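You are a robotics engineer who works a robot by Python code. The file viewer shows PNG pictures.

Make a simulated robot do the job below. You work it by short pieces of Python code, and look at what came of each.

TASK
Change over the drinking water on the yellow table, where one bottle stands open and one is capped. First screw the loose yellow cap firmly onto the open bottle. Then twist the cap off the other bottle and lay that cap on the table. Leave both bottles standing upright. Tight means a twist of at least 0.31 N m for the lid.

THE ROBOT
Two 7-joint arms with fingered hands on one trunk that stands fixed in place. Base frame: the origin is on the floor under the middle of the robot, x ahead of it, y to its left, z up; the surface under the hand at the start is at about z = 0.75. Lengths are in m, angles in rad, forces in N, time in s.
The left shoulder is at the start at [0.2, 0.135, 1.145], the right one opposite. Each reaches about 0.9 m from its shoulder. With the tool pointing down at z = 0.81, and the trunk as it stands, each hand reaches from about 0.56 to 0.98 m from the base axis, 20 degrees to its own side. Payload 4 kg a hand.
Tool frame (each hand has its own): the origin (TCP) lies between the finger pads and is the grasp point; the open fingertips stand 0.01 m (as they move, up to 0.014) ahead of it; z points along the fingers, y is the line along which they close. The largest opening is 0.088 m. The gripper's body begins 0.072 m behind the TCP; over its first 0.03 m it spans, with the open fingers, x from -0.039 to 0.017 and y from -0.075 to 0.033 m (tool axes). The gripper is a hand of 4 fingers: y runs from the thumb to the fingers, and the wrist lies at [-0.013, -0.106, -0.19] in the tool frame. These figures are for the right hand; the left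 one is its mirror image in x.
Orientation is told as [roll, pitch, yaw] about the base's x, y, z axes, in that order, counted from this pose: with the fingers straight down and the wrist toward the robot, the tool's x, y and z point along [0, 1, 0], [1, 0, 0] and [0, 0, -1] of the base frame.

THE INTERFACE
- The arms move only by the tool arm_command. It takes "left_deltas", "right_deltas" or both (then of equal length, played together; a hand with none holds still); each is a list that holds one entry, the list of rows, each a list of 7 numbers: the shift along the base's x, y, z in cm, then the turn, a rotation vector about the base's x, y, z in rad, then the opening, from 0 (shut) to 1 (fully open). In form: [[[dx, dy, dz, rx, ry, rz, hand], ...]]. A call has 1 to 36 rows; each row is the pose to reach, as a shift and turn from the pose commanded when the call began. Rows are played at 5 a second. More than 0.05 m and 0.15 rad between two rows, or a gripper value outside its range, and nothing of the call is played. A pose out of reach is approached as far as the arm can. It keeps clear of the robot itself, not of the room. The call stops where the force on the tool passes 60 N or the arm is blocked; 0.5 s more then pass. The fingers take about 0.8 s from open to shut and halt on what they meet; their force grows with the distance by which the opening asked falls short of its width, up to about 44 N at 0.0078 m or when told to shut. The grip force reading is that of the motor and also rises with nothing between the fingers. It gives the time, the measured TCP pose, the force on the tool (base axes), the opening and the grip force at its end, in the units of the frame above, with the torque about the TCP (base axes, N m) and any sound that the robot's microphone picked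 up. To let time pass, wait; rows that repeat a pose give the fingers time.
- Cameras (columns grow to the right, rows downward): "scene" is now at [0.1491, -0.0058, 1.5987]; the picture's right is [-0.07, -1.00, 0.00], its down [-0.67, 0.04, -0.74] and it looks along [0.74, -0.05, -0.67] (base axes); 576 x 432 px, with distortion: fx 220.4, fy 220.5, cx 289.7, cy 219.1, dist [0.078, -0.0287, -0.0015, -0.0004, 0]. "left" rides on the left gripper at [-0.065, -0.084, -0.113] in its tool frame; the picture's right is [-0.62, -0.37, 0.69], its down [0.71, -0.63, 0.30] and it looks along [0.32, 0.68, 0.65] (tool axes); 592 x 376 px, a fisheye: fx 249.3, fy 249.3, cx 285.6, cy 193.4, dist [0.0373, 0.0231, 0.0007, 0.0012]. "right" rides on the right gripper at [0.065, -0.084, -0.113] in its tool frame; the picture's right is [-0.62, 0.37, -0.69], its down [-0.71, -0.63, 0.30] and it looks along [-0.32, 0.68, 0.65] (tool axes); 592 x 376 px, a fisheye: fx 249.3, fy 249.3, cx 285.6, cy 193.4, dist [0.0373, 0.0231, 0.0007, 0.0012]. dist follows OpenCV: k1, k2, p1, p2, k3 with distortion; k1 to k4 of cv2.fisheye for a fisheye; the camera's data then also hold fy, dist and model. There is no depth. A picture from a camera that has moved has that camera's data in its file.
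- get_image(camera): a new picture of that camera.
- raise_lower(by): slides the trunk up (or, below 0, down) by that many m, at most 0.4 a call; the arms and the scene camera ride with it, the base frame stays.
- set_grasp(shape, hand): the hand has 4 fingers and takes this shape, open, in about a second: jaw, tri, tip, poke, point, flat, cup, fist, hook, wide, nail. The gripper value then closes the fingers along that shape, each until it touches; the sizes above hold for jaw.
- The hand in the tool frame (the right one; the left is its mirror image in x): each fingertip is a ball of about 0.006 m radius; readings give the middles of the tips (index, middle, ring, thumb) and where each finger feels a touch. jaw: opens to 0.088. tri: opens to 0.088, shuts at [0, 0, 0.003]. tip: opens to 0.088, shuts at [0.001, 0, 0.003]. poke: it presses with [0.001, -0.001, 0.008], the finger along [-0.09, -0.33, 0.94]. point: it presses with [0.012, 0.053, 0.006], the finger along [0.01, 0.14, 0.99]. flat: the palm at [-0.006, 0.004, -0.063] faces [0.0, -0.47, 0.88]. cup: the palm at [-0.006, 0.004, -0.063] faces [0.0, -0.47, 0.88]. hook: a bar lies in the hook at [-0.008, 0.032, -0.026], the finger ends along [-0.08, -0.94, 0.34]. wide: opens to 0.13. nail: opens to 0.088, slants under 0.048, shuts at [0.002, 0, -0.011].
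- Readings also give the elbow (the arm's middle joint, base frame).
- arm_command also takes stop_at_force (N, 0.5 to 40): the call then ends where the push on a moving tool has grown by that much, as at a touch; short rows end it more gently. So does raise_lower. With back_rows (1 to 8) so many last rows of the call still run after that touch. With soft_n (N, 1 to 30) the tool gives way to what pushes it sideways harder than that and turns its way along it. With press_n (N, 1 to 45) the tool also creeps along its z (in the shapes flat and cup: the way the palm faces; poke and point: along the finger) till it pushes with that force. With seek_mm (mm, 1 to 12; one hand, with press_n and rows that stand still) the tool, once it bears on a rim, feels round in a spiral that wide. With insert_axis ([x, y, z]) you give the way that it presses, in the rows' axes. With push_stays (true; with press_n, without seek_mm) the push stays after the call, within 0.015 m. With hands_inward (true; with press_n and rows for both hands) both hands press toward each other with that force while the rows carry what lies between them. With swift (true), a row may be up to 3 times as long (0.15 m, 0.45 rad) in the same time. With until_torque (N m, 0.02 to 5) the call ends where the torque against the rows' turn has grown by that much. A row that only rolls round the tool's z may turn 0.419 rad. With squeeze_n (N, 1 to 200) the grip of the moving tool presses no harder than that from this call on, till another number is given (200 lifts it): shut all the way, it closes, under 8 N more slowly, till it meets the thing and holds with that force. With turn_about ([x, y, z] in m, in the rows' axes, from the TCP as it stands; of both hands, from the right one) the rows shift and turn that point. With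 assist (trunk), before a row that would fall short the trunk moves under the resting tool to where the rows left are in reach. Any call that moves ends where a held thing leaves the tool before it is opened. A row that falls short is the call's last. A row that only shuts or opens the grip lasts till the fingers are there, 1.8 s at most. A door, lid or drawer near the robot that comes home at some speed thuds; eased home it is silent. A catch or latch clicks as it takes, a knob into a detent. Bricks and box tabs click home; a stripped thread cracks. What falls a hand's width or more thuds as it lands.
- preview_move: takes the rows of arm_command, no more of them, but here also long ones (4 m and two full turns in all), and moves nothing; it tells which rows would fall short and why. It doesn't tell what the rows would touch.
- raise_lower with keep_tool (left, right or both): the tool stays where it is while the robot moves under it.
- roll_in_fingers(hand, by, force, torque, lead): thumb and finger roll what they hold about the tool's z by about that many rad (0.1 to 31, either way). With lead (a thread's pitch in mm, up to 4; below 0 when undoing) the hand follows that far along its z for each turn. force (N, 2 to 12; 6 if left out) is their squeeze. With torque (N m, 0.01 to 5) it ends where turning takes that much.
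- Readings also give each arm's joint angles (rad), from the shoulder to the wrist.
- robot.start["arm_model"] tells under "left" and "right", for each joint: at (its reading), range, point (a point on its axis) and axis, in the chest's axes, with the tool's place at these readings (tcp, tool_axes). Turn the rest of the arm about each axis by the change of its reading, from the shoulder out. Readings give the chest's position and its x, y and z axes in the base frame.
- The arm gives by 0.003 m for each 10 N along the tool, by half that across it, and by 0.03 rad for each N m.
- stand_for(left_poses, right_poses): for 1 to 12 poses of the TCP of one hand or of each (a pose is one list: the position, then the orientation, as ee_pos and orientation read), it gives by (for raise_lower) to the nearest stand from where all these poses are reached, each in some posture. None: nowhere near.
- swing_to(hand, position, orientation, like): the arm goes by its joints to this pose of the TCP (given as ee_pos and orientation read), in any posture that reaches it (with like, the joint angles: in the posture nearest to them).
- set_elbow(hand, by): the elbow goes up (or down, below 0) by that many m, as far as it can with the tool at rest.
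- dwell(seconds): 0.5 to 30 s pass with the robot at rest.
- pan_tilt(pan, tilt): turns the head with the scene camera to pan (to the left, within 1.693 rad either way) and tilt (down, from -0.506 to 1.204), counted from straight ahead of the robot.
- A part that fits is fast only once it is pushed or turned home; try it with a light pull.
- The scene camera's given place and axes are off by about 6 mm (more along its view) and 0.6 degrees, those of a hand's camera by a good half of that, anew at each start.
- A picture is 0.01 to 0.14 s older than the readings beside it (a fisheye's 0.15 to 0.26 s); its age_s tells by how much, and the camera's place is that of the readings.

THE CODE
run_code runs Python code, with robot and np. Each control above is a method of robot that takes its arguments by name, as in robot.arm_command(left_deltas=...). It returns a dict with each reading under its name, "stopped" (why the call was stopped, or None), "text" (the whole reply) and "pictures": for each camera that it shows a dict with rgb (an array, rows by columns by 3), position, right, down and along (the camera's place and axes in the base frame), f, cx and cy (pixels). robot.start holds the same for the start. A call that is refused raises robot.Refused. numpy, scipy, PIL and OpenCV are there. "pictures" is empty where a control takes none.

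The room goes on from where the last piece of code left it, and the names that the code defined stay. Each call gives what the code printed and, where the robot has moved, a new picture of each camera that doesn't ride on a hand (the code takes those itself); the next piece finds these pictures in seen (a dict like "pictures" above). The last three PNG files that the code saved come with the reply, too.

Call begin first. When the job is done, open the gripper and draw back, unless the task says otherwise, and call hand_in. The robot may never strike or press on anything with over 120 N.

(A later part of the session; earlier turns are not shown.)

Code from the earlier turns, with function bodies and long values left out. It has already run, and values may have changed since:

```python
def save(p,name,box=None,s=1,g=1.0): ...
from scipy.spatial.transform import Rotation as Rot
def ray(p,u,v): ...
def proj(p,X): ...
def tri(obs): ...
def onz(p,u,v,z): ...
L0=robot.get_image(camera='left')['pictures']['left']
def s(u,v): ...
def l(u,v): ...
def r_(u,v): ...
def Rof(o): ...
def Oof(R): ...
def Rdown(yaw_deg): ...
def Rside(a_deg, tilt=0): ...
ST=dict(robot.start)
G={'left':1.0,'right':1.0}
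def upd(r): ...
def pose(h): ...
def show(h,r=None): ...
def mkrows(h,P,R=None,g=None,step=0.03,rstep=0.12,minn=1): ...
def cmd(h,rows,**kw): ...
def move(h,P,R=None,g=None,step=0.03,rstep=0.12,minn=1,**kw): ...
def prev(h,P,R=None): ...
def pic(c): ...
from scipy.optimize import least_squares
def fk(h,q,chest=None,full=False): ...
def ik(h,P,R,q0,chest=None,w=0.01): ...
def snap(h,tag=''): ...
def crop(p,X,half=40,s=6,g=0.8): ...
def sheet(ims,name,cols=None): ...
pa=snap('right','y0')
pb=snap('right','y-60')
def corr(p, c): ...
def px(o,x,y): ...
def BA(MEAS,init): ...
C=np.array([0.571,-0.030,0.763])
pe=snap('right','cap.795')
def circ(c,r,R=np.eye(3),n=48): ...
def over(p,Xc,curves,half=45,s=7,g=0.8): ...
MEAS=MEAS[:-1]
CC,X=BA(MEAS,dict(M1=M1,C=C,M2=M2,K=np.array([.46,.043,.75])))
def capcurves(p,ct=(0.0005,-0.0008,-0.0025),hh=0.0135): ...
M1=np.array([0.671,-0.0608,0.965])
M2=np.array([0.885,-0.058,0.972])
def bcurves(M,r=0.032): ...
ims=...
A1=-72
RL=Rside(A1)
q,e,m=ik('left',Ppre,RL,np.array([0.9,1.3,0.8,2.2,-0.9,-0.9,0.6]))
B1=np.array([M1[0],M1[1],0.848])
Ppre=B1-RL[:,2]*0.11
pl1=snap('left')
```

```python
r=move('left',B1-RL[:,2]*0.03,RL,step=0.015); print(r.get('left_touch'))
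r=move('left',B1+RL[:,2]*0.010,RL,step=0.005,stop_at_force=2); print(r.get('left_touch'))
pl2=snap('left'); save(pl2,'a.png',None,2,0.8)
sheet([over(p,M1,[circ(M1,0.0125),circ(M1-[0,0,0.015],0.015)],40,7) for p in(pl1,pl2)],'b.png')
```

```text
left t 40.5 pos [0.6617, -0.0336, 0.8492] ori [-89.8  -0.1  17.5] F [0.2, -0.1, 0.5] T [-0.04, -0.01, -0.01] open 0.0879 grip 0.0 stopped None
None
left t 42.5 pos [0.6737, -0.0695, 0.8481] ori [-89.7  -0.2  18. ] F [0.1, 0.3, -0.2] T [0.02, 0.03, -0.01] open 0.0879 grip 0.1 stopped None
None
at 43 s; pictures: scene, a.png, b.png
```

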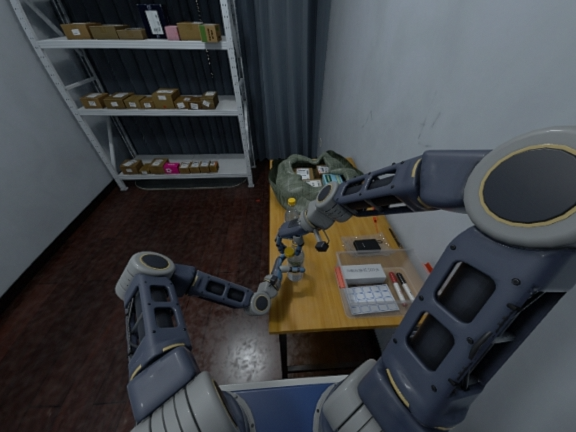

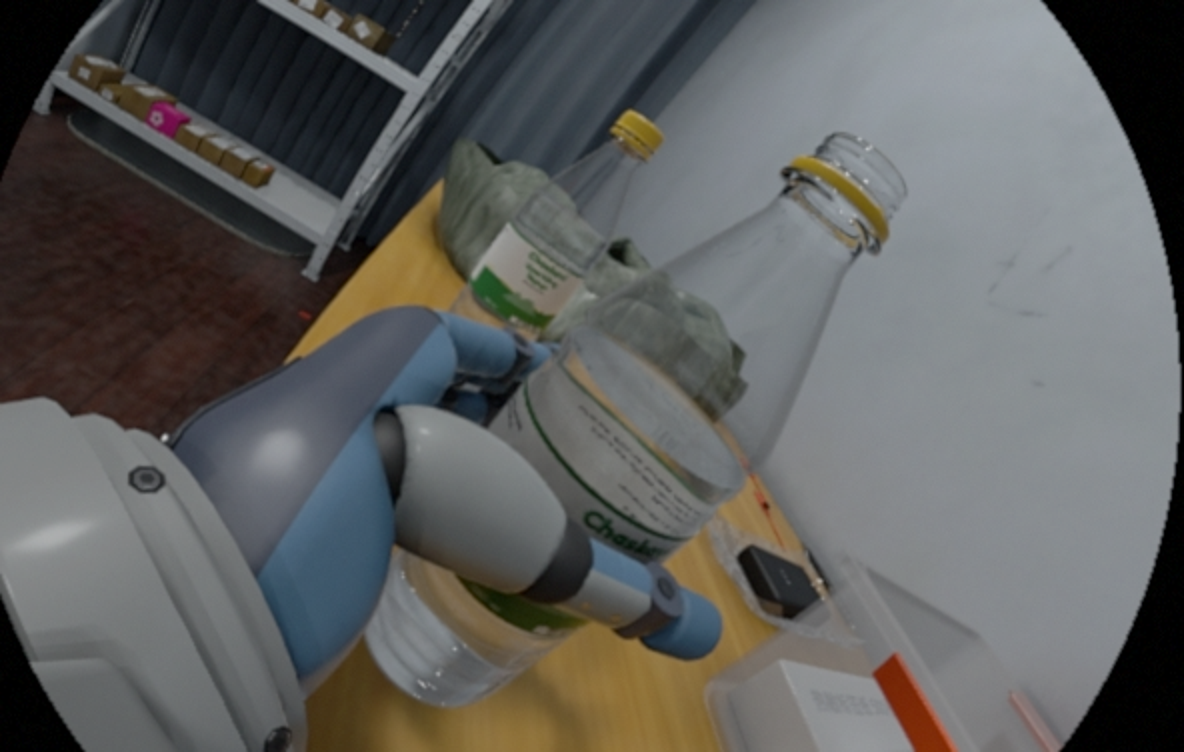

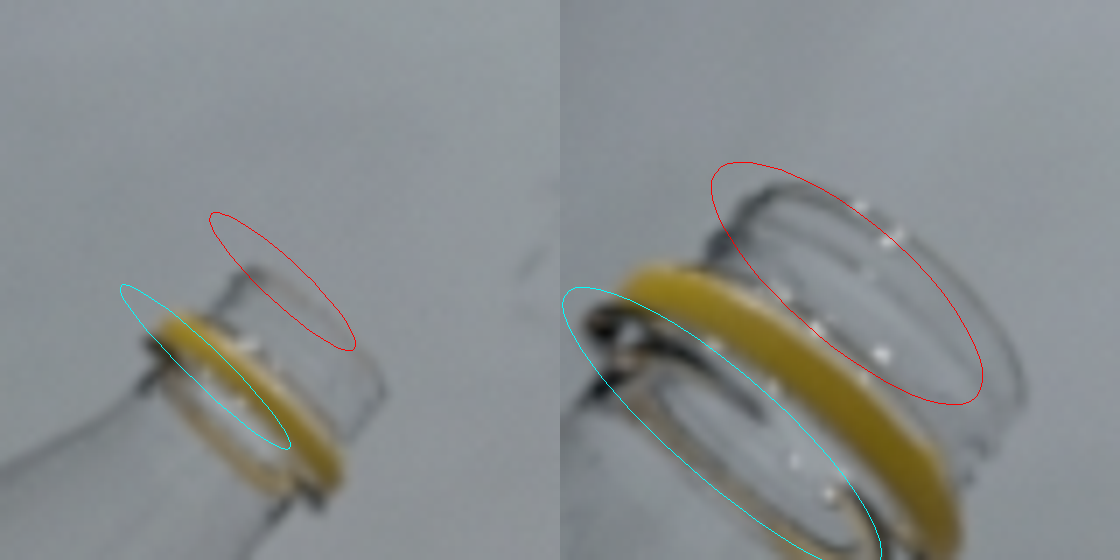

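```python
L0['hand']='left'
ims=[]
for p,Xs,half,s_ in((pl1,M1,35,6),(pl2,M1,35,6),(L0,M1,15,14),(pl1,M2,21,10),(pl2,M2,21,10),(L0,M2,15,14),(L0,X['C'],15,14)):
    im,o=crop(p,Xs,half,s_); ims.append(im); print(o,proj(p,Xs))
sheet(ims,'a.png',3)
```

```text
(425, 132, 6) [[459.77713915 166.7283404 ]]
(392, 45, 6) [[427.18374939  80.25706105]]
(418, 36, 14) [[432.73950988  51.11003353]]
(345, 85, 10) [[366.01037701 106.34403838]]
(301, 37, 10) [[321.63554734  57.84925232]]
(336, 12, 14) [[351.32407482  27.07964844]]
(473, 140, 14) [[487.83776257 154.91530902]]
at 43 s; pictures: a.png
```

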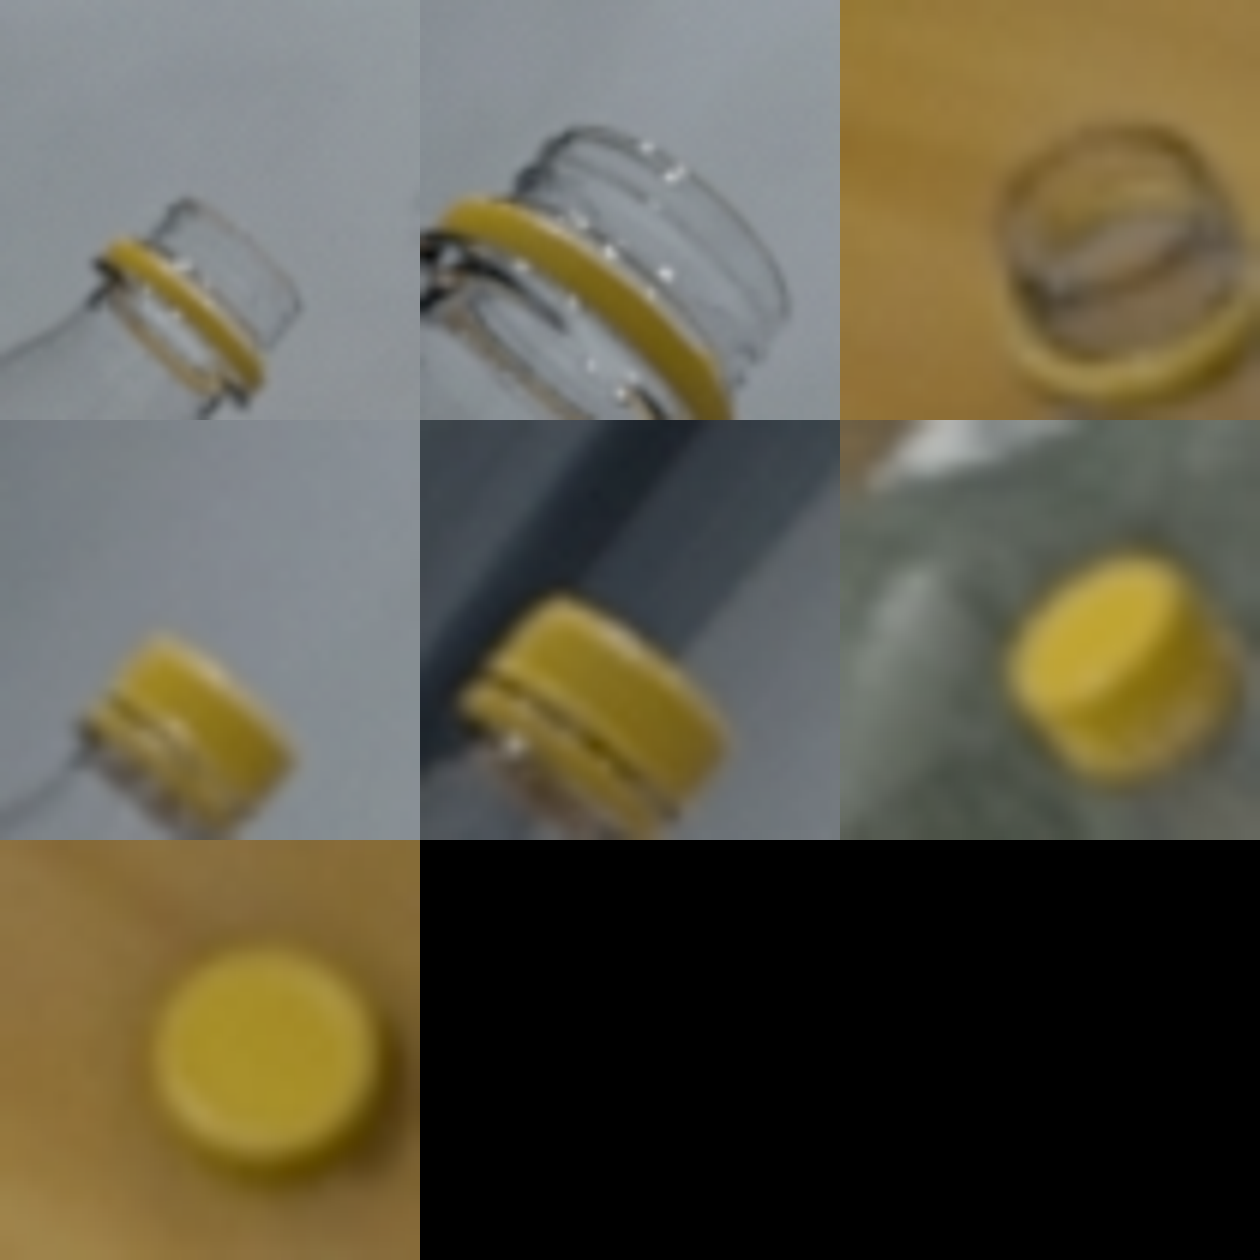

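```python
MEAS+=[('M1',pl1,px((425,132,6),243,253)),('M1',pl2,px((392,45,6),257,226)),('M1',L0,px((418,36,14),270,203)),
('M2',pl1,px((345,85,10),231,273)),('M2',pl2,px((301,37,10),226,245)),('M2',L0,px((336,12,14),258,212)),('C',L0,px((473,140,14),265,212))]
CC,X=BA(MEAS,dict(M1=M1,C=C,M2=M2,K=np.array([.46,.043,.75])))
for p in (pl1,pl2):
    print(p['R'].T@(p['position']-p['tcp']),(p['R'].T@np.stack([p['right'],p['down'],p['along']],1)).round(4).tolist(),p['age_s'])
P,R=pose('left'); print(R.T@(np.r_[X['M1'][:2],P[2]]-P))
pl3=snap('left'); print(pl3['position'],pl2['position'],pl3['along'],pl2['along'])
sheet([over(p,M1,[circ(X['M1'],0.0125),circ(X['M1']-[0,0,0.015],0.015)],40,7) for p in(pl1,pl2,pl3)],'b.png')
```

```text
camR [-0.0057 -0.     -0.001  -0.0013  0.0013  0.0058] camL [ 0.0039 -0.0032  0.006   0.0012 -0.0037  0.01  ]
res px [-0.  -0.3  0.2  0.  -0.6  0.1 -0.2  0.   0.5 -1.1 -1.5  0.7  0.5  0.6
 -0.2  0.3 -0.   0.5  0.9 -0.1  0.2 -0.4  0.5  0.2 -0.3 -0.2  0.3 -1.5
  0.   0.7 -0.4  0.7  0.4 -1.5 -0.9  0.1  0.4 -0.1  0.1  1.4]
M1 [ 0.6707 -0.0612  0.9625] [0.0003 0.0003 0.001 ]
C [ 0.572  -0.0324  0.7611] [0.0004 0.0004 0.0014]
M2 [ 0.8824 -0.0611  0.968 ] [0.0014 0.0005 0.0008]
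K [0.4665 0.037  0.7505] [0.0006 0.0016 0.0025]
[-0.06664316 -0.08595926 -0.1119312 ] [[-0.619, 0.7145, 0.326], [-0.3676, -0.6304, 0.6837], [0.694, 0.3034, 0.6529]] 0.232
[-0.0660121  -0.08312523 -0.11224019] [[-0.6203, 0.7136, 0.3257], [-0.3657, -0.6305, 0.6846], [0.6938, 0.3056, 0.652]] 0.212
[ 4.13196512e-05 -3.27344246e-04 -8.81953537e-03]
[0.5598 0.0111 0.9144] [0.5598 0.0111 0.9144] [ 0.8534 -0.406  -0.3268] [ 0.8534 -0.406  -0.3268]
at 43 s; pictures: b.png
```

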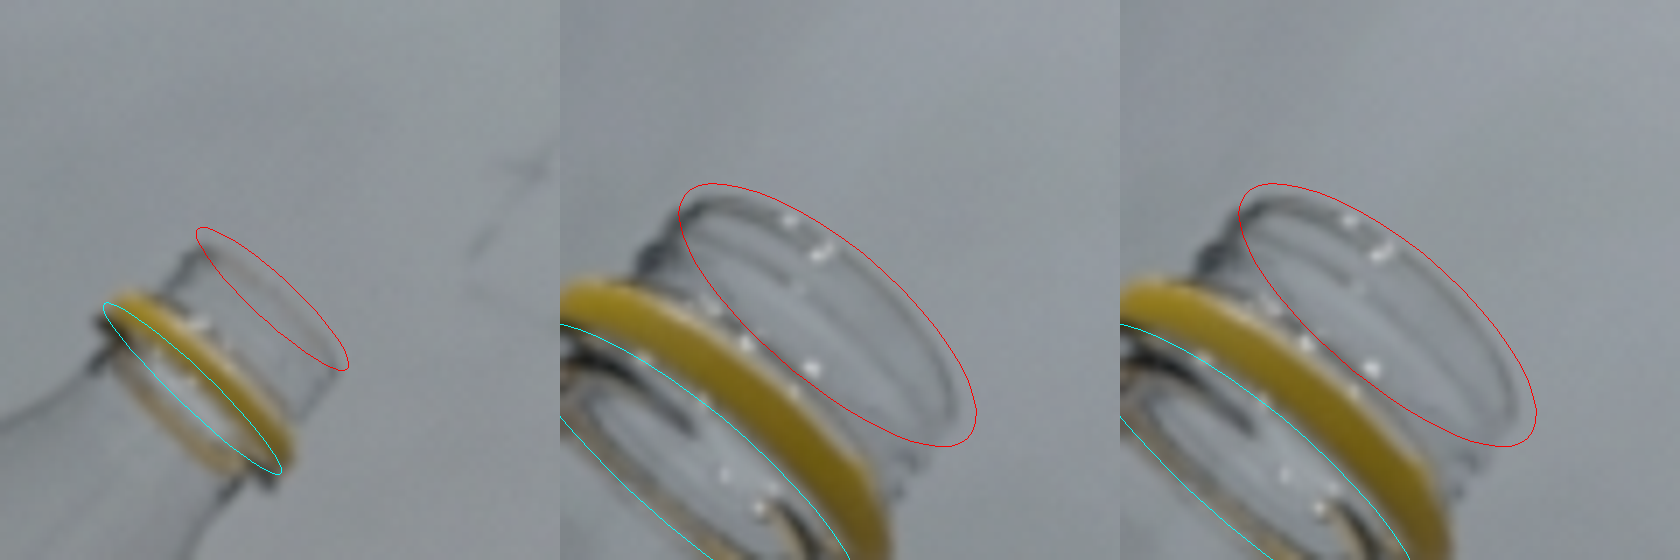

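```python
r=cmd('left',[[0,0,0,0,0,0,0.85]]*2); print(ST['left_opening'],r.get('left_touch'))
r=cmd('left',[[0,0,0,0,0,0,0.0]]*3,squeeze_n=4); show('left'); print(ST['left_fingertips'],r.get('left_touch'))
p1=snap('left')
r=cmd('left',[[0,0,0,0,0,0,0.0]]*4,squeeze_n=20); show('left'); print(ST['left_fingertips'],r.get('left_touch'))
p2=snap('left'); save(p2,'a.png',None,2,0.8)
M1=np.array([0.6708,-0.061,0.9625])
sheet([over(p,M1,[circ(M1,0.0115),circ(M1-[0,0,0.015],0.015)],40,7) for p in(pl2,p1,p2)],'b.png')
```

```text
0.0738 None
left t 45.3 pos [0.6738, -0.0694, 0.8481] ori [-89.7  -0.2  18. ] F [0.4, -0.7, 0.4] T [-0.04, -0.03, -0.02] open 0.0602 grip 4.5 stopped None
[[-0.0042, 0.0321, 0.0042], [0.0091, 0.0329, 0.004], [0.0229, 0.0343, 0.0002], [-0.0007, -0.0378, 0.003]] [[-0.0051, 0.0294, 0.0002], [0.0095, 0.0271, 0.0019], [0.0231, 0.0292, -0.0002], [-0.0002, -0.0332, -0.0028]]
left t 46.3 pos [0.6737, -0.0697, 0.8484] ori [-89.7  -0.2  18. ] F [0.1, -1.3, 0.1] T [0.01, -0.09, 0.01] open 0.052 grip 19.3 stopped None
[[-0.0053, 0.031, 0.0028], [0.0099, 0.0307, 0.0029], [0.0227, 0.0336, -0.0001], [-0.0007, -0.0341, 0.0031]] [[-0.0055, 0.0293, -0.0008], [0.0101, 0.0283, 0.0007], [0.023, 0.0287, -0.0006], [0.0005, -0.0318, -0.0039]]
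at 46 s; pictures: scene, a.png, b.png
```

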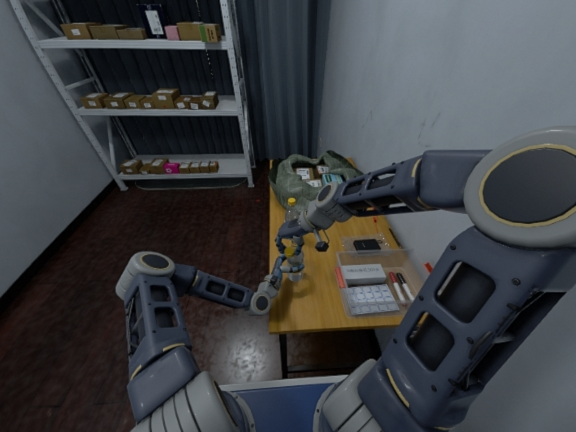

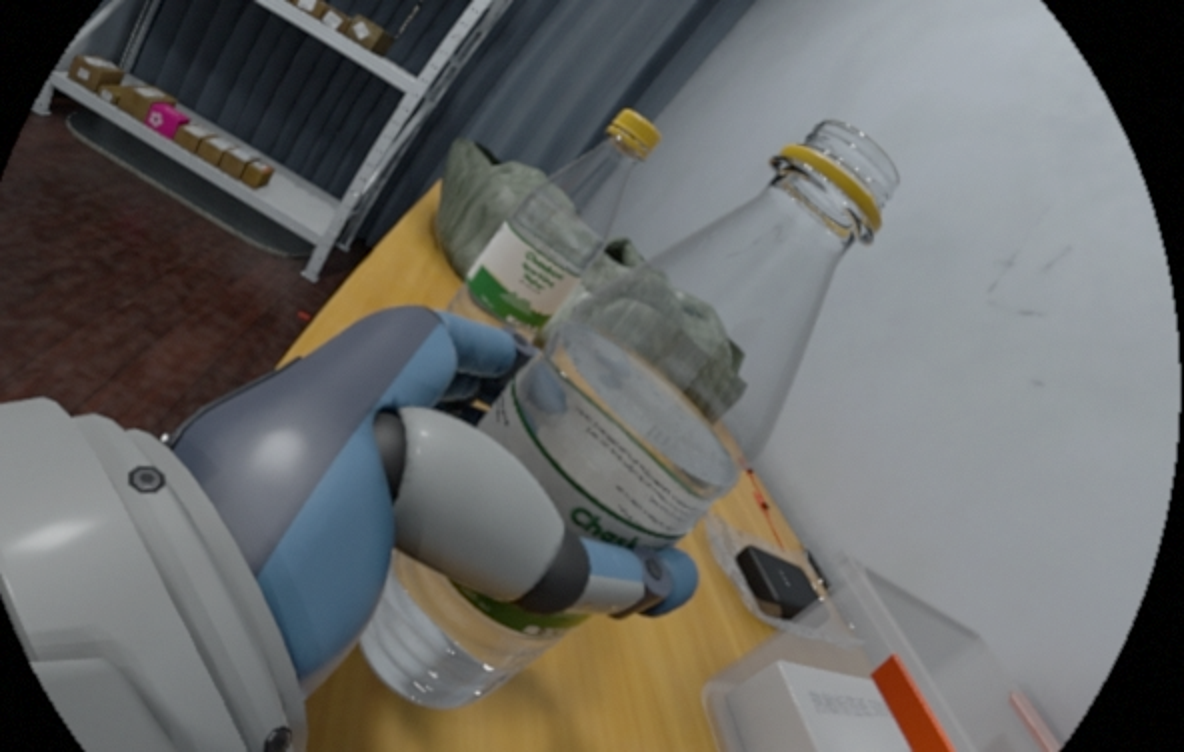

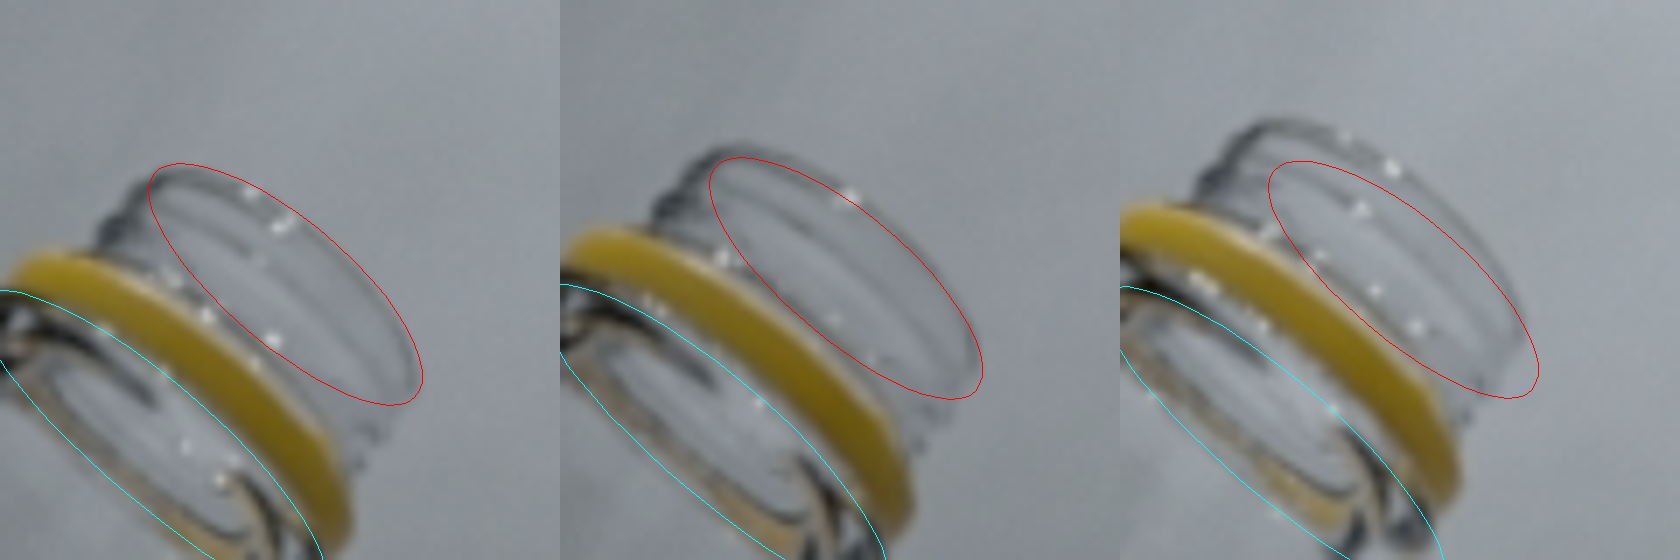

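```python
move('right',[0.670,-0.058,1.025],Rdown(70),step=0.02)
ra=snap('right')
move('right',[0.670,-0.058,1.025],Rdown(0))
rb=snap('right')
move('right',[0.670,-0.058,1.025],Rdown(-50))
rc=snap('right')
print(ST['right_joint angles'],ST['right_elbow'])
ims=[]
for p in(ra,rb,rc):
    im,o=crop(p,M1,35,7); ims.append(im); print(o)
sheet(ims,'a.png')
pl=snap('left'); save(pl,'b.png',(330,0,560,200),5,0.8)
```

```text
right t 48.0 pos [0.6699, -0.0587, 1.0253] ori [-0.2  0.2 70.1] F [-0.1, -0.4, 0.4] T [0.0, -0.01, 0.03] open 0.0218 grip 8.3 stopped None
right t 50.7 pos [0.6697, -0.0582, 1.0252] ori [-0.1  0.1 -0.2] F [-0.8, -0.9, -0.6] T [0.0, -0.01, -0.01] open 0.0221 grip 8.1 stopped None
right t 52.7 pos [0.6697, -0.0567, 1.0242] ori [  0.2  -0.3 -50.1] F [0.0, 0.4, -0.2] T [0.02, 0.0, -0.02] open 0.0221 grip 8.5 stopped None
[-1.257, 0.661, -1.206, 1.965, 0.072, 0.572, 1.065] [0.3073, 0.0718, 1.3531]
(188, 216, 7)
(189, 220, 7)
(193, 215, 7)
at 53 s; pictures: scene, a.png, b.png
```

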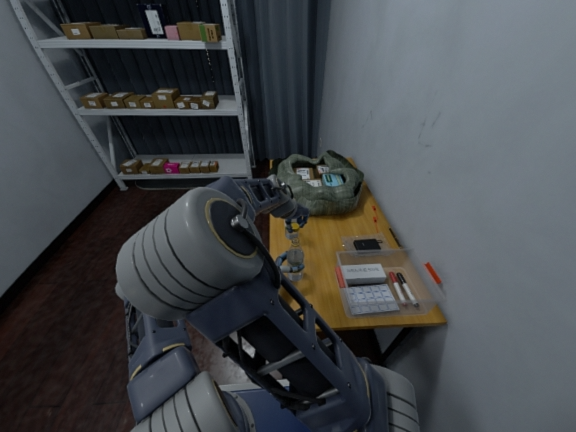

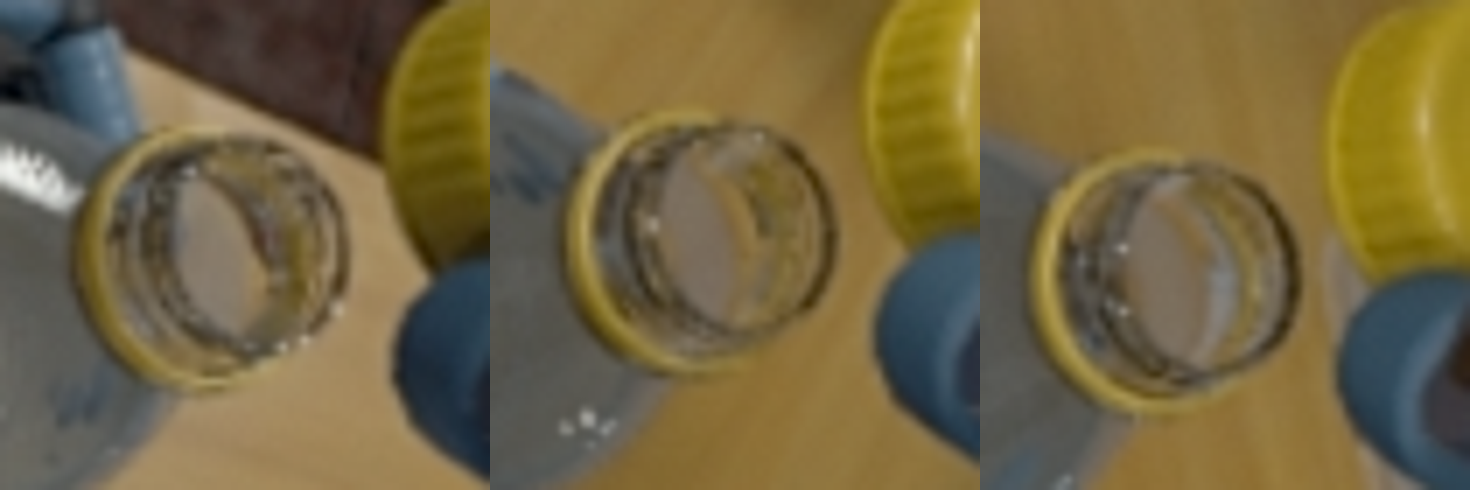

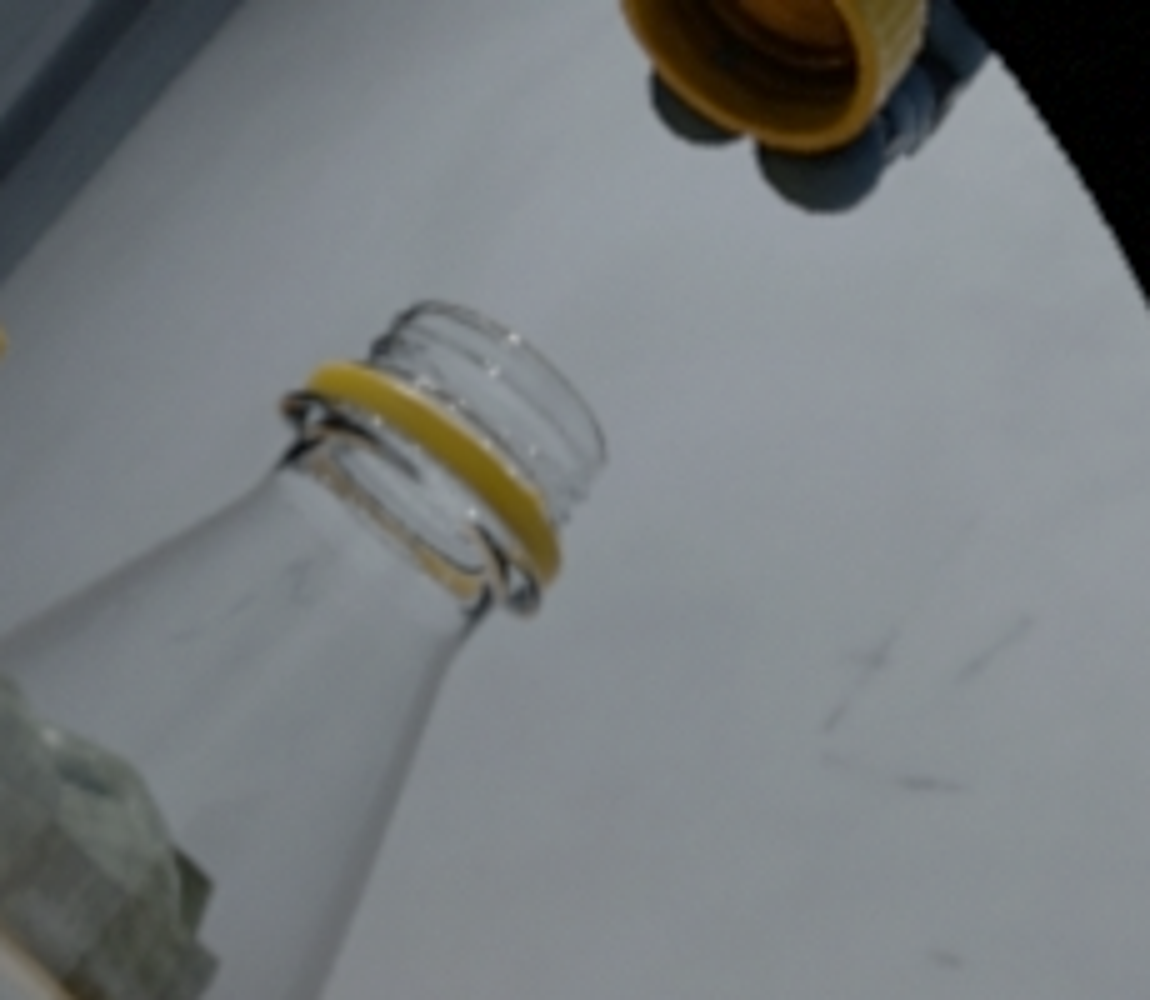

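```python
ob=[(ra,px((188,216,7),255,246)),(rb,px((189,220,7),250,232)),(rc,px((193,215,7),225,273))]
print(tri([(p,*uv) for p,uv in ob])); 
Mm,e=tri([(corr(p,CC['right']),*uv) for p,uv in ob]); print(Mm,e)
for p,uv in ob: print(onz(corr(p,CC['right']),*uv,0.9625))
print(onz(corr(pl,CC['left']),*px((330,0,5),503,388),0.9625))
move('right',[Mm[0],Mm[1],1.02],Rdown(80)); print(ST['right_joint angles'],ST['right_elbow'])
move('right',[Mm[0],Mm[1],0.987],Rdown(80),step=0.01); print(ST['right_fingertips'],ST.get('right_touch'))
pr=snap('right'); pl=snap('left')
save(pr,'a.png',(200,170,320,290),8,0.7); save(pl,'b.png',(380,0,520,140),7,0.7)
```

```text
(array([ 0.67061024, -0.05936823,  0.96261929]), [0.0011, 0.0015, 0.0024])
[ 0.67020663 -0.06007566  0.96240916] [0.0019, 0.0013, 0.0032]
[ 0.67186482 -0.06112395  0.9625    ]
[ 0.67147798 -0.06089793  0.9625    ]
[ 0.66770819 -0.0576069   0.9625    ]
[ 0.66924905 -0.05810724  0.9625    ]
right t 57.0 pos [0.6699, -0.0601, 1.0215] ori [-0.1 -0.2 80.2] F [-0.2, 0.1, -0.9] T [0.03, -0.04, 0.06] open 0.0218 grip 8.2 stopped None
[0.757, 0.658, 0.97, 1.796, 0.141, 0.775, -1.44] [0.3934, -0.2772, 1.3499]
right t 58.2 pos [0.6708, -0.0599, 0.9854] ori [-0.2  0.1 80. ] F [-1.3, 0.7, 0.3] T [-0.01, 0.0, -0.02] open 0.0218 grip 8.9 stopped None
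[[0.0079, 0.0166, 0.0027], [-0.0071, 0.0158, 0.0031], [-0.0211, -0.0037, -0.0554], [0.0011, -0.0204, 0.0029]] [[0.0076, 0.0139, 0.0035], [-0.0051, 0.0124, 0.003], None, [0.0014, -0.0165, 0.0018]]
at 58 s; pictures: scene, a.png, b.png
```

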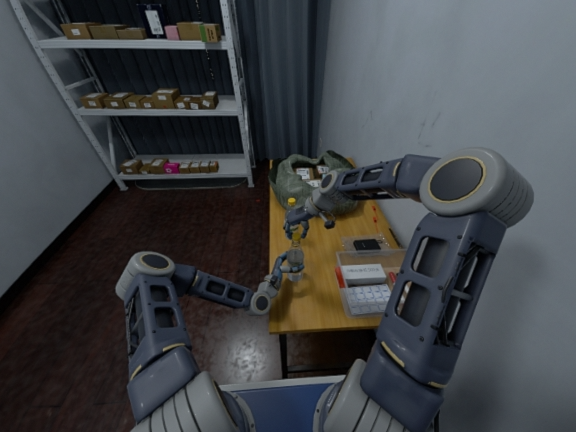

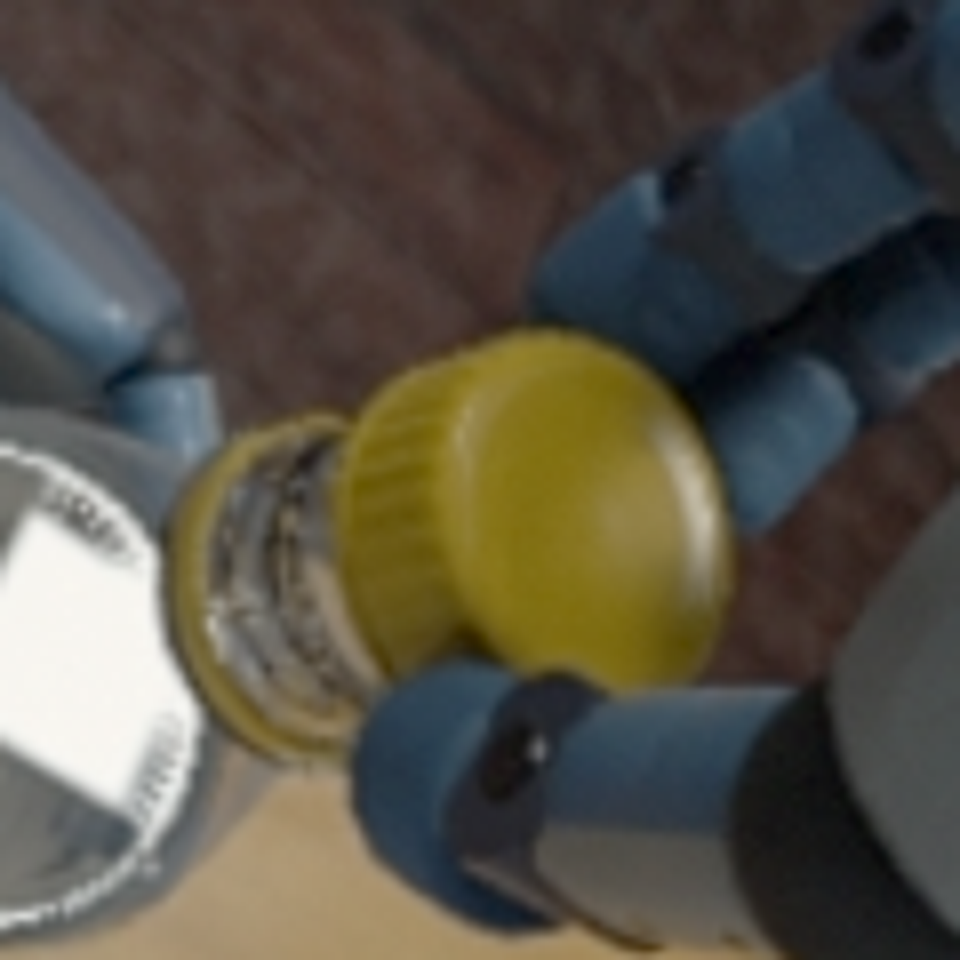

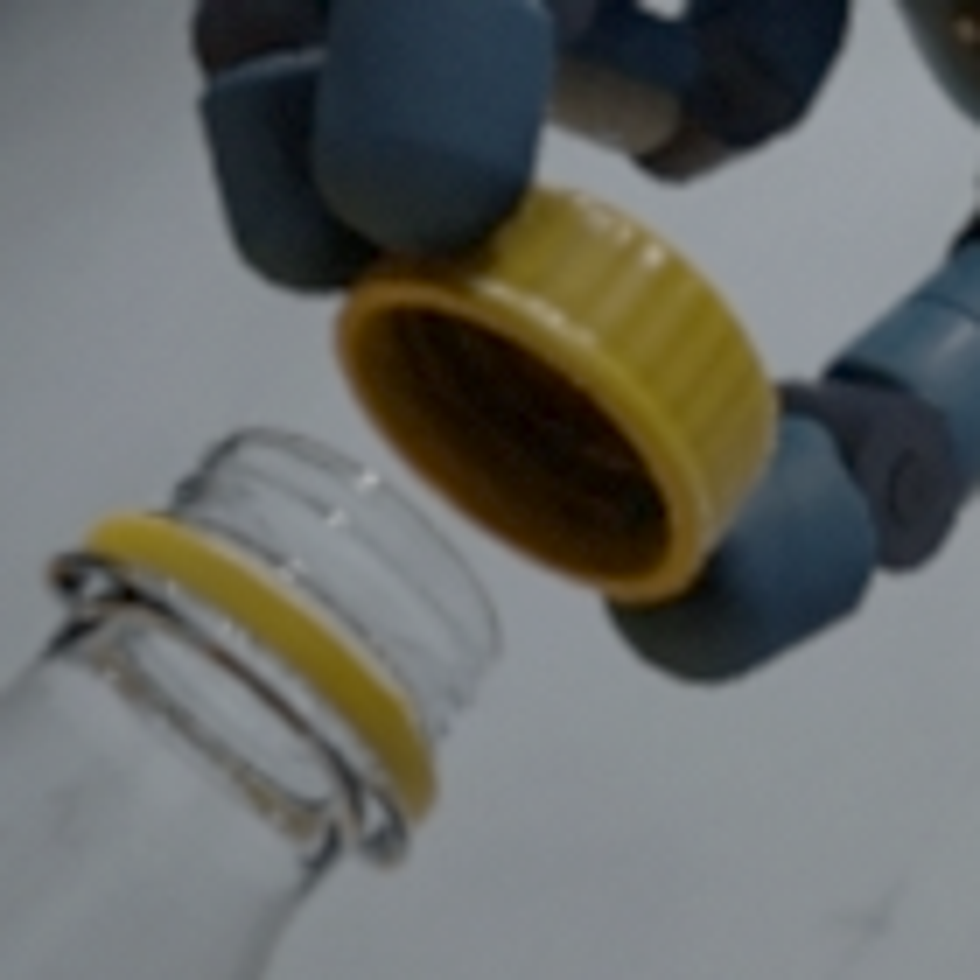

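```python
def cdist(q,curve,pts):
    uv=proj(q,curve); a=uv[:-1]; b=uv[1:]; out=[]; cen=uv.mean(0)
    for p_ in pts:
        t=np.clip(((p_-a)*(b-a)).sum(1)/((b-a)**2).sum(1),0,1); n=a+t[:,None]*(b-a); d=np.linalg.norm(n-p_,axis=1); i=d.argmin()
        out.append(d[i]*np.sign(np.linalg.norm(p_-cen)-np.linalg.norm(n[i]-cen)))
    return np.array(out)
def P_(o,l): return np.array([px(o,*x) for x in l])
ql=corr(pl,CC['left']); qr=corr(pr,CC['right'])
oL=(380,0,7); oR=(200,170,8)
capL=P_(oL,[(337,330),(350,297),(400,280),(470,293),(560,345),(630,405),(685,490),(702,550),(685,590),(640,602),(560,577),(480,525),(410,455),(360,390)])
capLtop=P_(oL,[(560,188),(620,205),(700,265),(755,335),(778,400)])
capRb=P_(oR,[(380,390),(350,440),(337,500),(345,580),(370,645)])
capRt=P_(oR,[(540,328),(620,350),(690,420),(733,530),(728,610),(700,675)])
mouthL=P_(oL,[(215,447),(245,428),(300,437),(370,475),(440,535),(490,600),(500,640)])
ringL=P_(oL,[(92,532),(130,513),(200,525),(280,570),(360,645),(420,720),(437,780)])
ringR=P_(oR,[(320,413),(240,435),(190,490),(168,570),(180,650),(225,720),(300,762)])
def f(x):
    cc=x[:3]; Rc=Rot.from_rotvec([x[3],x[4],0]).as_matrix(); m=x[5:8]; rm,rr,dr,rc_=x[8:12]
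    return np.r_[cdist(ql,circ(cc,rc_,Rc,90),capL),cdist(ql,circ(cc+Rc@[0,0,x[12]],rc_-.0003,Rc,90),capLtop),cdist(qr,circ(cc,rc_,Rc,90),capRb),cdist(qr,circ(cc+Rc@[0,0,x[12]],rc_-.0003,Rc,90),capRt),
      cdist(ql,circ(m,rm,n=90),mouthL),cdist(ql,circ(m-[0,0,dr],rr,n=90),ringL),cdist(qr,circ(m-[0,0,dr+.002],rr,n=90),ringR),(x[11]-.015)*1000,(x[9]-.015)*500]
s_=least_squares(f,[.67,-.06,.974,0,0,.67,-.06,.9625,.0115,.015,.011,.015,.012],x_scale=[.001]*3+[.05]*2+[.001]*8)
x=s_.x; print(x.round(4),s_.fun.round(1)); print('offset mouth-cap',(x[5:8]-x[:3]).round(4),'tilt deg',np.degrees(x[3:5]))
Rc=Rot.from_rotvec([x[3],x[4],0]).as_matrix()
cv=[circ(x[:3],x[11],Rc),circ(x[:3]+Rc@[0,0,x[12]],x[11],Rc),circ(x[5:8],x[8]),circ(x[5:8]-[0,0,x[10]],x[9])]
sheet([over(p,x[:3],cv,55,6,0.7) for p in(pl,pr)],'a.png')
```

```text
[ 0.6677 -0.0621  0.9765 -0.0218 -0.0232  0.669  -0.0593  0.9619  0.0122
  0.0155  0.0103  0.015   0.0108] [-0.1 -0.6 -0.4  0.1 -0.   0.2 -0.2  0.2  0.6  0.8  0.6  0.4 -0.4 -0.3
 -1.1  0.3  0.2 -0.1 -0.7  1.   0.1 -0.5 -1.  -1.1  0.7  0.5  0.4  0.6
  0.2 -0.   0.2 -0.   0.2  0.2  0.1  0.1 -0.7 -0.6 -1.   0.7  1.2  0.4
  0.1 -1.8  0.6 -0.2 -0.1  0.3  0.7  0.6  0.3  0.   0.2]
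offset mouth-cap [ 0.0013  0.0028 -0.0146] tilt deg [-1.24965977 -1.33024243]
at 58 s; pictures: a.png
```

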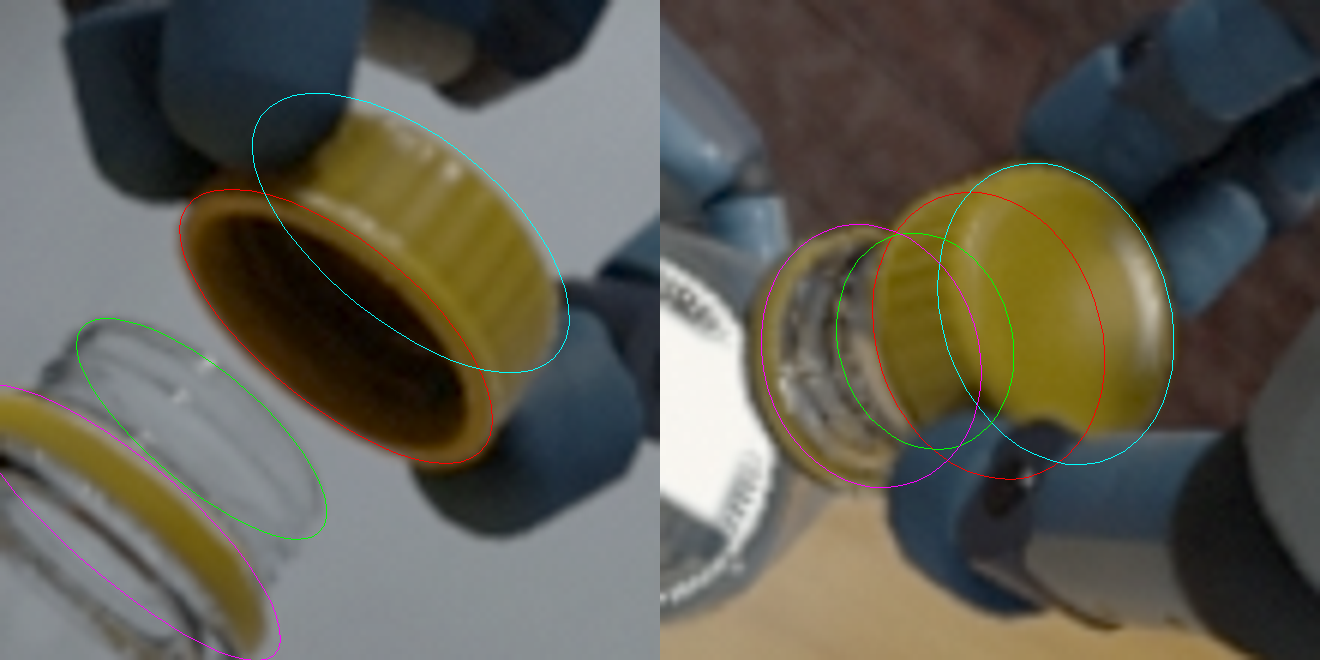

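```python
def rel(h,d=(0,0,0),rv=(0,0,0),n=1,g=None,hold=0,**kw):
    gg=G[h] if g is None else g
    rows=[[float(v) for v in list(np.array(d)*100*(i+1)/n)+list(np.array(rv)*(i+1)/n)]+[gg] for i in range(n)]
    rows+=[rows[-1]]*hold
    r=cmd(h,rows,**kw); show(h); return r
rel('right',(0.0013,0.0028,-0.0105),(0.015,0.015,0),n=3,hold=1)
pr=snap('right'); pl=snap('left')
save(pr,'a.png',(200,170,320,290),8,0.7); save(pl,'b.png',(380,0,520,140),7,0.7)
```

```text
right t 59.2 pos [0.6721, -0.0571, 0.9755] ori [ 1.1 -0.4 80. ] F [0.1, 0.1, 0.1] T [0.0, 0.04, 0.02] open 0.0218 grip 8.2 stopped None
at 59 s; pictures: scene, a.png, b.png
```

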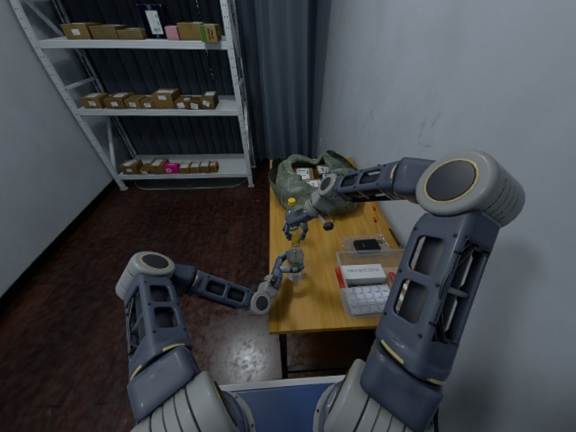

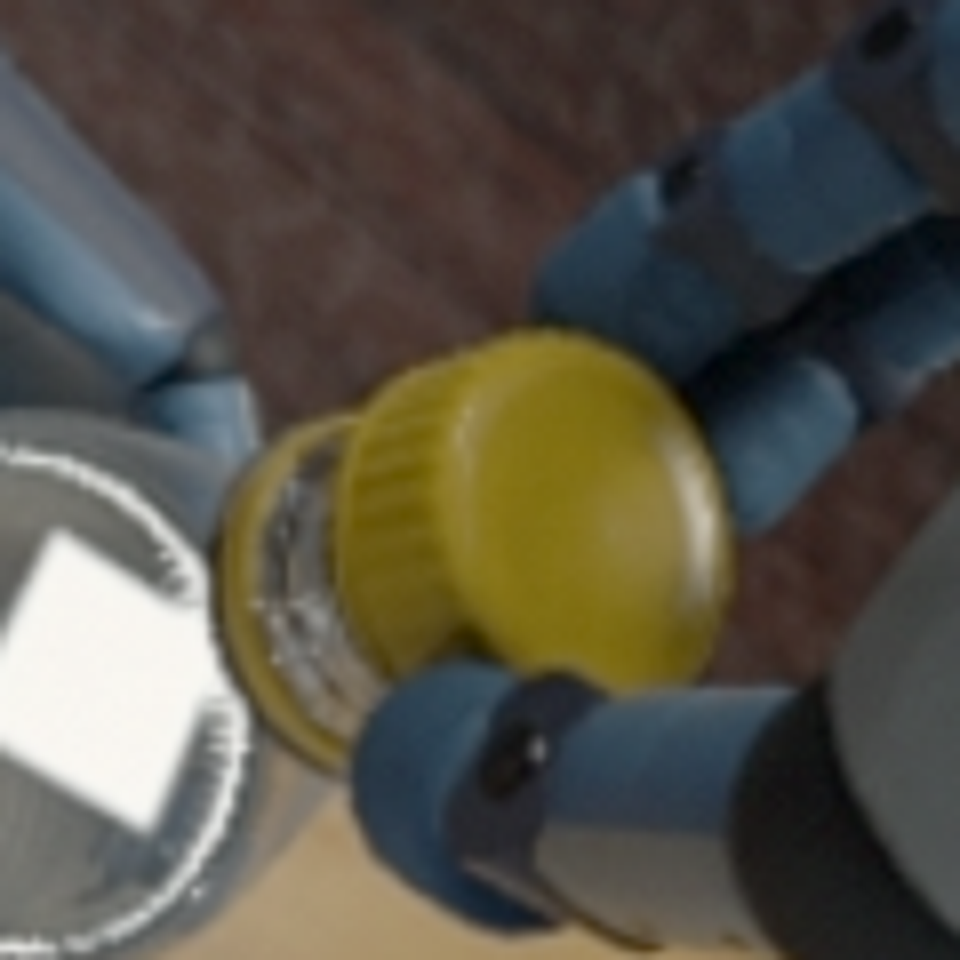

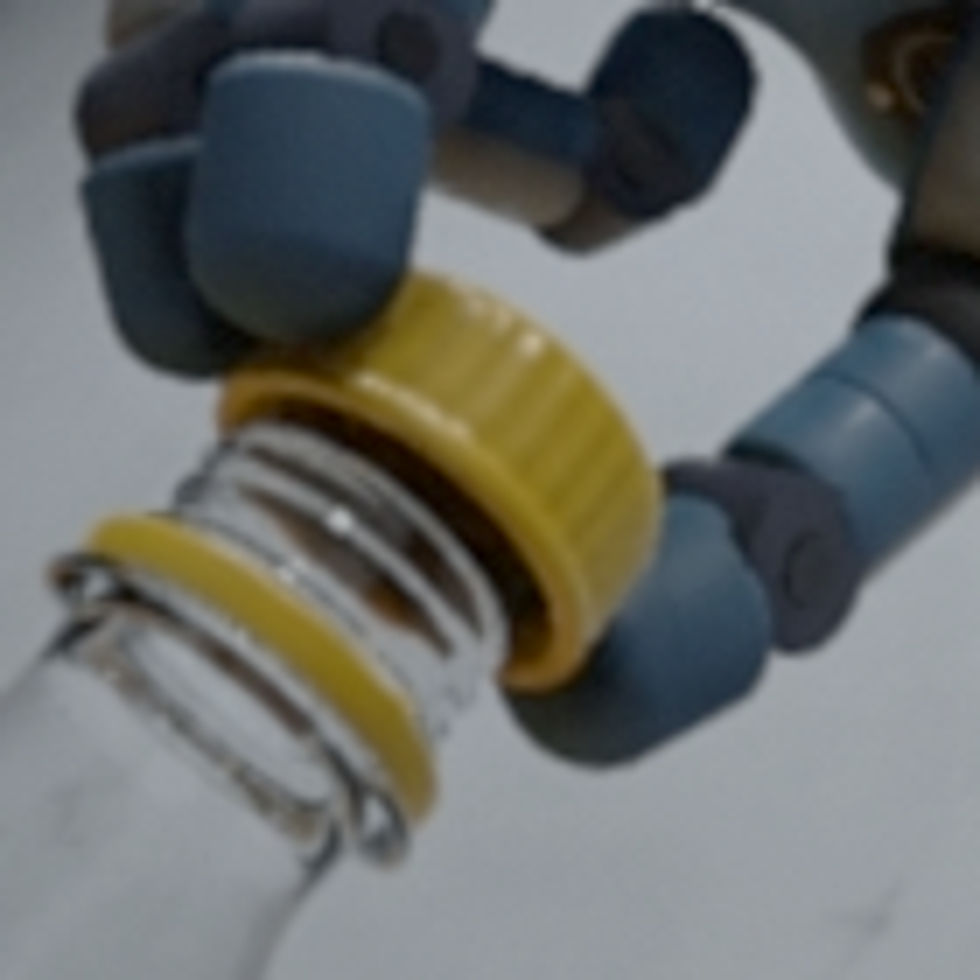

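```python
ql=corr(pl,CC['left']); qr=corr(pr,CC['right'])
capL=P_(oL,[(218,420),(232,385),(280,368),(350,380),(440,432),(510,492),(565,575),(583,638),(568,678),(522,692)])
capLtop=P_(oL,[(435,272),(500,290),(580,350),(637,420),(662,490)])
ringR=P_(oR,[(345,415),(295,435),(245,495),(222,580),(238,665),(280,728),(335,768)])
s_=least_squares(f,[.669,-.059,.966,0,0,.669,-.059,.9625,.0122,.0155,.0103,.015,.011],x_scale=[.001]*3+[.05]*2+[.001]*8)
x=s_.x; print(x.round(4),s_.fun.round(1)); print('offset mouth-cap',(x[5:8]-x[:3]).round(4),'tilt deg',np.degrees(x[3:5]))
```

```text
[ 0.67   -0.0607  0.966   0.0117  0.0499  0.6714 -0.0608  0.963   0.0124
  0.0156  0.0105  0.015   0.011 ] [-0.1 -0.5 -0.2  0.3 -0.   0.1 -0.3 -0.   0.7  1.  -0.8  0.5  0.3  0.1
 -0.5  0.7  0.2 -0.3 -0.9 -1.1  0.6 -0.1 -0.1  0.6  0.2 -0.1  0.2 -0.
  0.2  0.2  0.1  0.1 -0.7 -0.2 -0.9  0.7  1.2  0.5  0.2 -1.6 -0.1 -0.2
 -0.1  0.6  0.8  0.4  0.   0.   0.3]
offset mouth-cap [ 0.0014 -0.0001 -0.0029] tilt deg [0.67152322 2.8593497 ]
at 59 s; pictures: none, as the robot has not moved
```

```python
rel('right',(0.0008,0,0),n=1)
r=rel('right',(0,0,-0.013),n=13,stop_at_force=3); show('left'); print(ST['right_fingertips'],r.get('right_touch'))
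print(r['text'].splitlines()[-1])
pr=snap('right'); pl=snap('left')
save(pr,'a.png',(200,170,320,290),8,0.7); save(pl,'b.png',(380,0,520,140),7,0.7)
```

```text
right t 59.8 pos [0.6731, -0.0579, 0.9758] ori [ 1.1 -0.4 80. ] F [-0.6, -1.1, 0.9] T [0.02, 0.02, 0.01] open 0.0218 grip 8.5 stopped None
right t 62.5 pos [0.6728, -0.0592, 0.9686] ori [ 1.1 -0.4 80. ] F [-0.3, 0.1, 0.2] T [0.04, -0.01, -0.01] open 0.0217 grip 11.2 stopped stopped in row 11 (right hand): the force on the tool changed by as much as was asked; the commanded pose now lies on the row's line, as far along as the tool got
left t 62.5 pos [0.6738, -0.0698, 0.8483] ori [-89.7  -0.2  18. ] F [0.6, 0.1, 0.5] T [0.01, -0.04, -0.05] open 0.0516 grip 20.2 stopped stopped in row 11 (right hand): the force on the tool changed by as much as was asked; the commanded pose now lies on the row's line, as far along as the tool got
[[0.0086, 0.0174, 0.0043], [-0.0071, 0.0158, 0.0031], [-0.0211, -0.0037, -0.0554], [0.0005, -0.0197, 0.0033]] [[0.0071, 0.0138, 0.0029], [-0.0045, 0.0128, 0.003], None, [0.0006, -0.0152, 0.0016]]
stopped in row 11 (right hand): the force on the tool changed by as much as was asked; the commanded pose now lies on the row's line, as far along as the tool got
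at 62 s; pictures: scene, a.png, b.png
```

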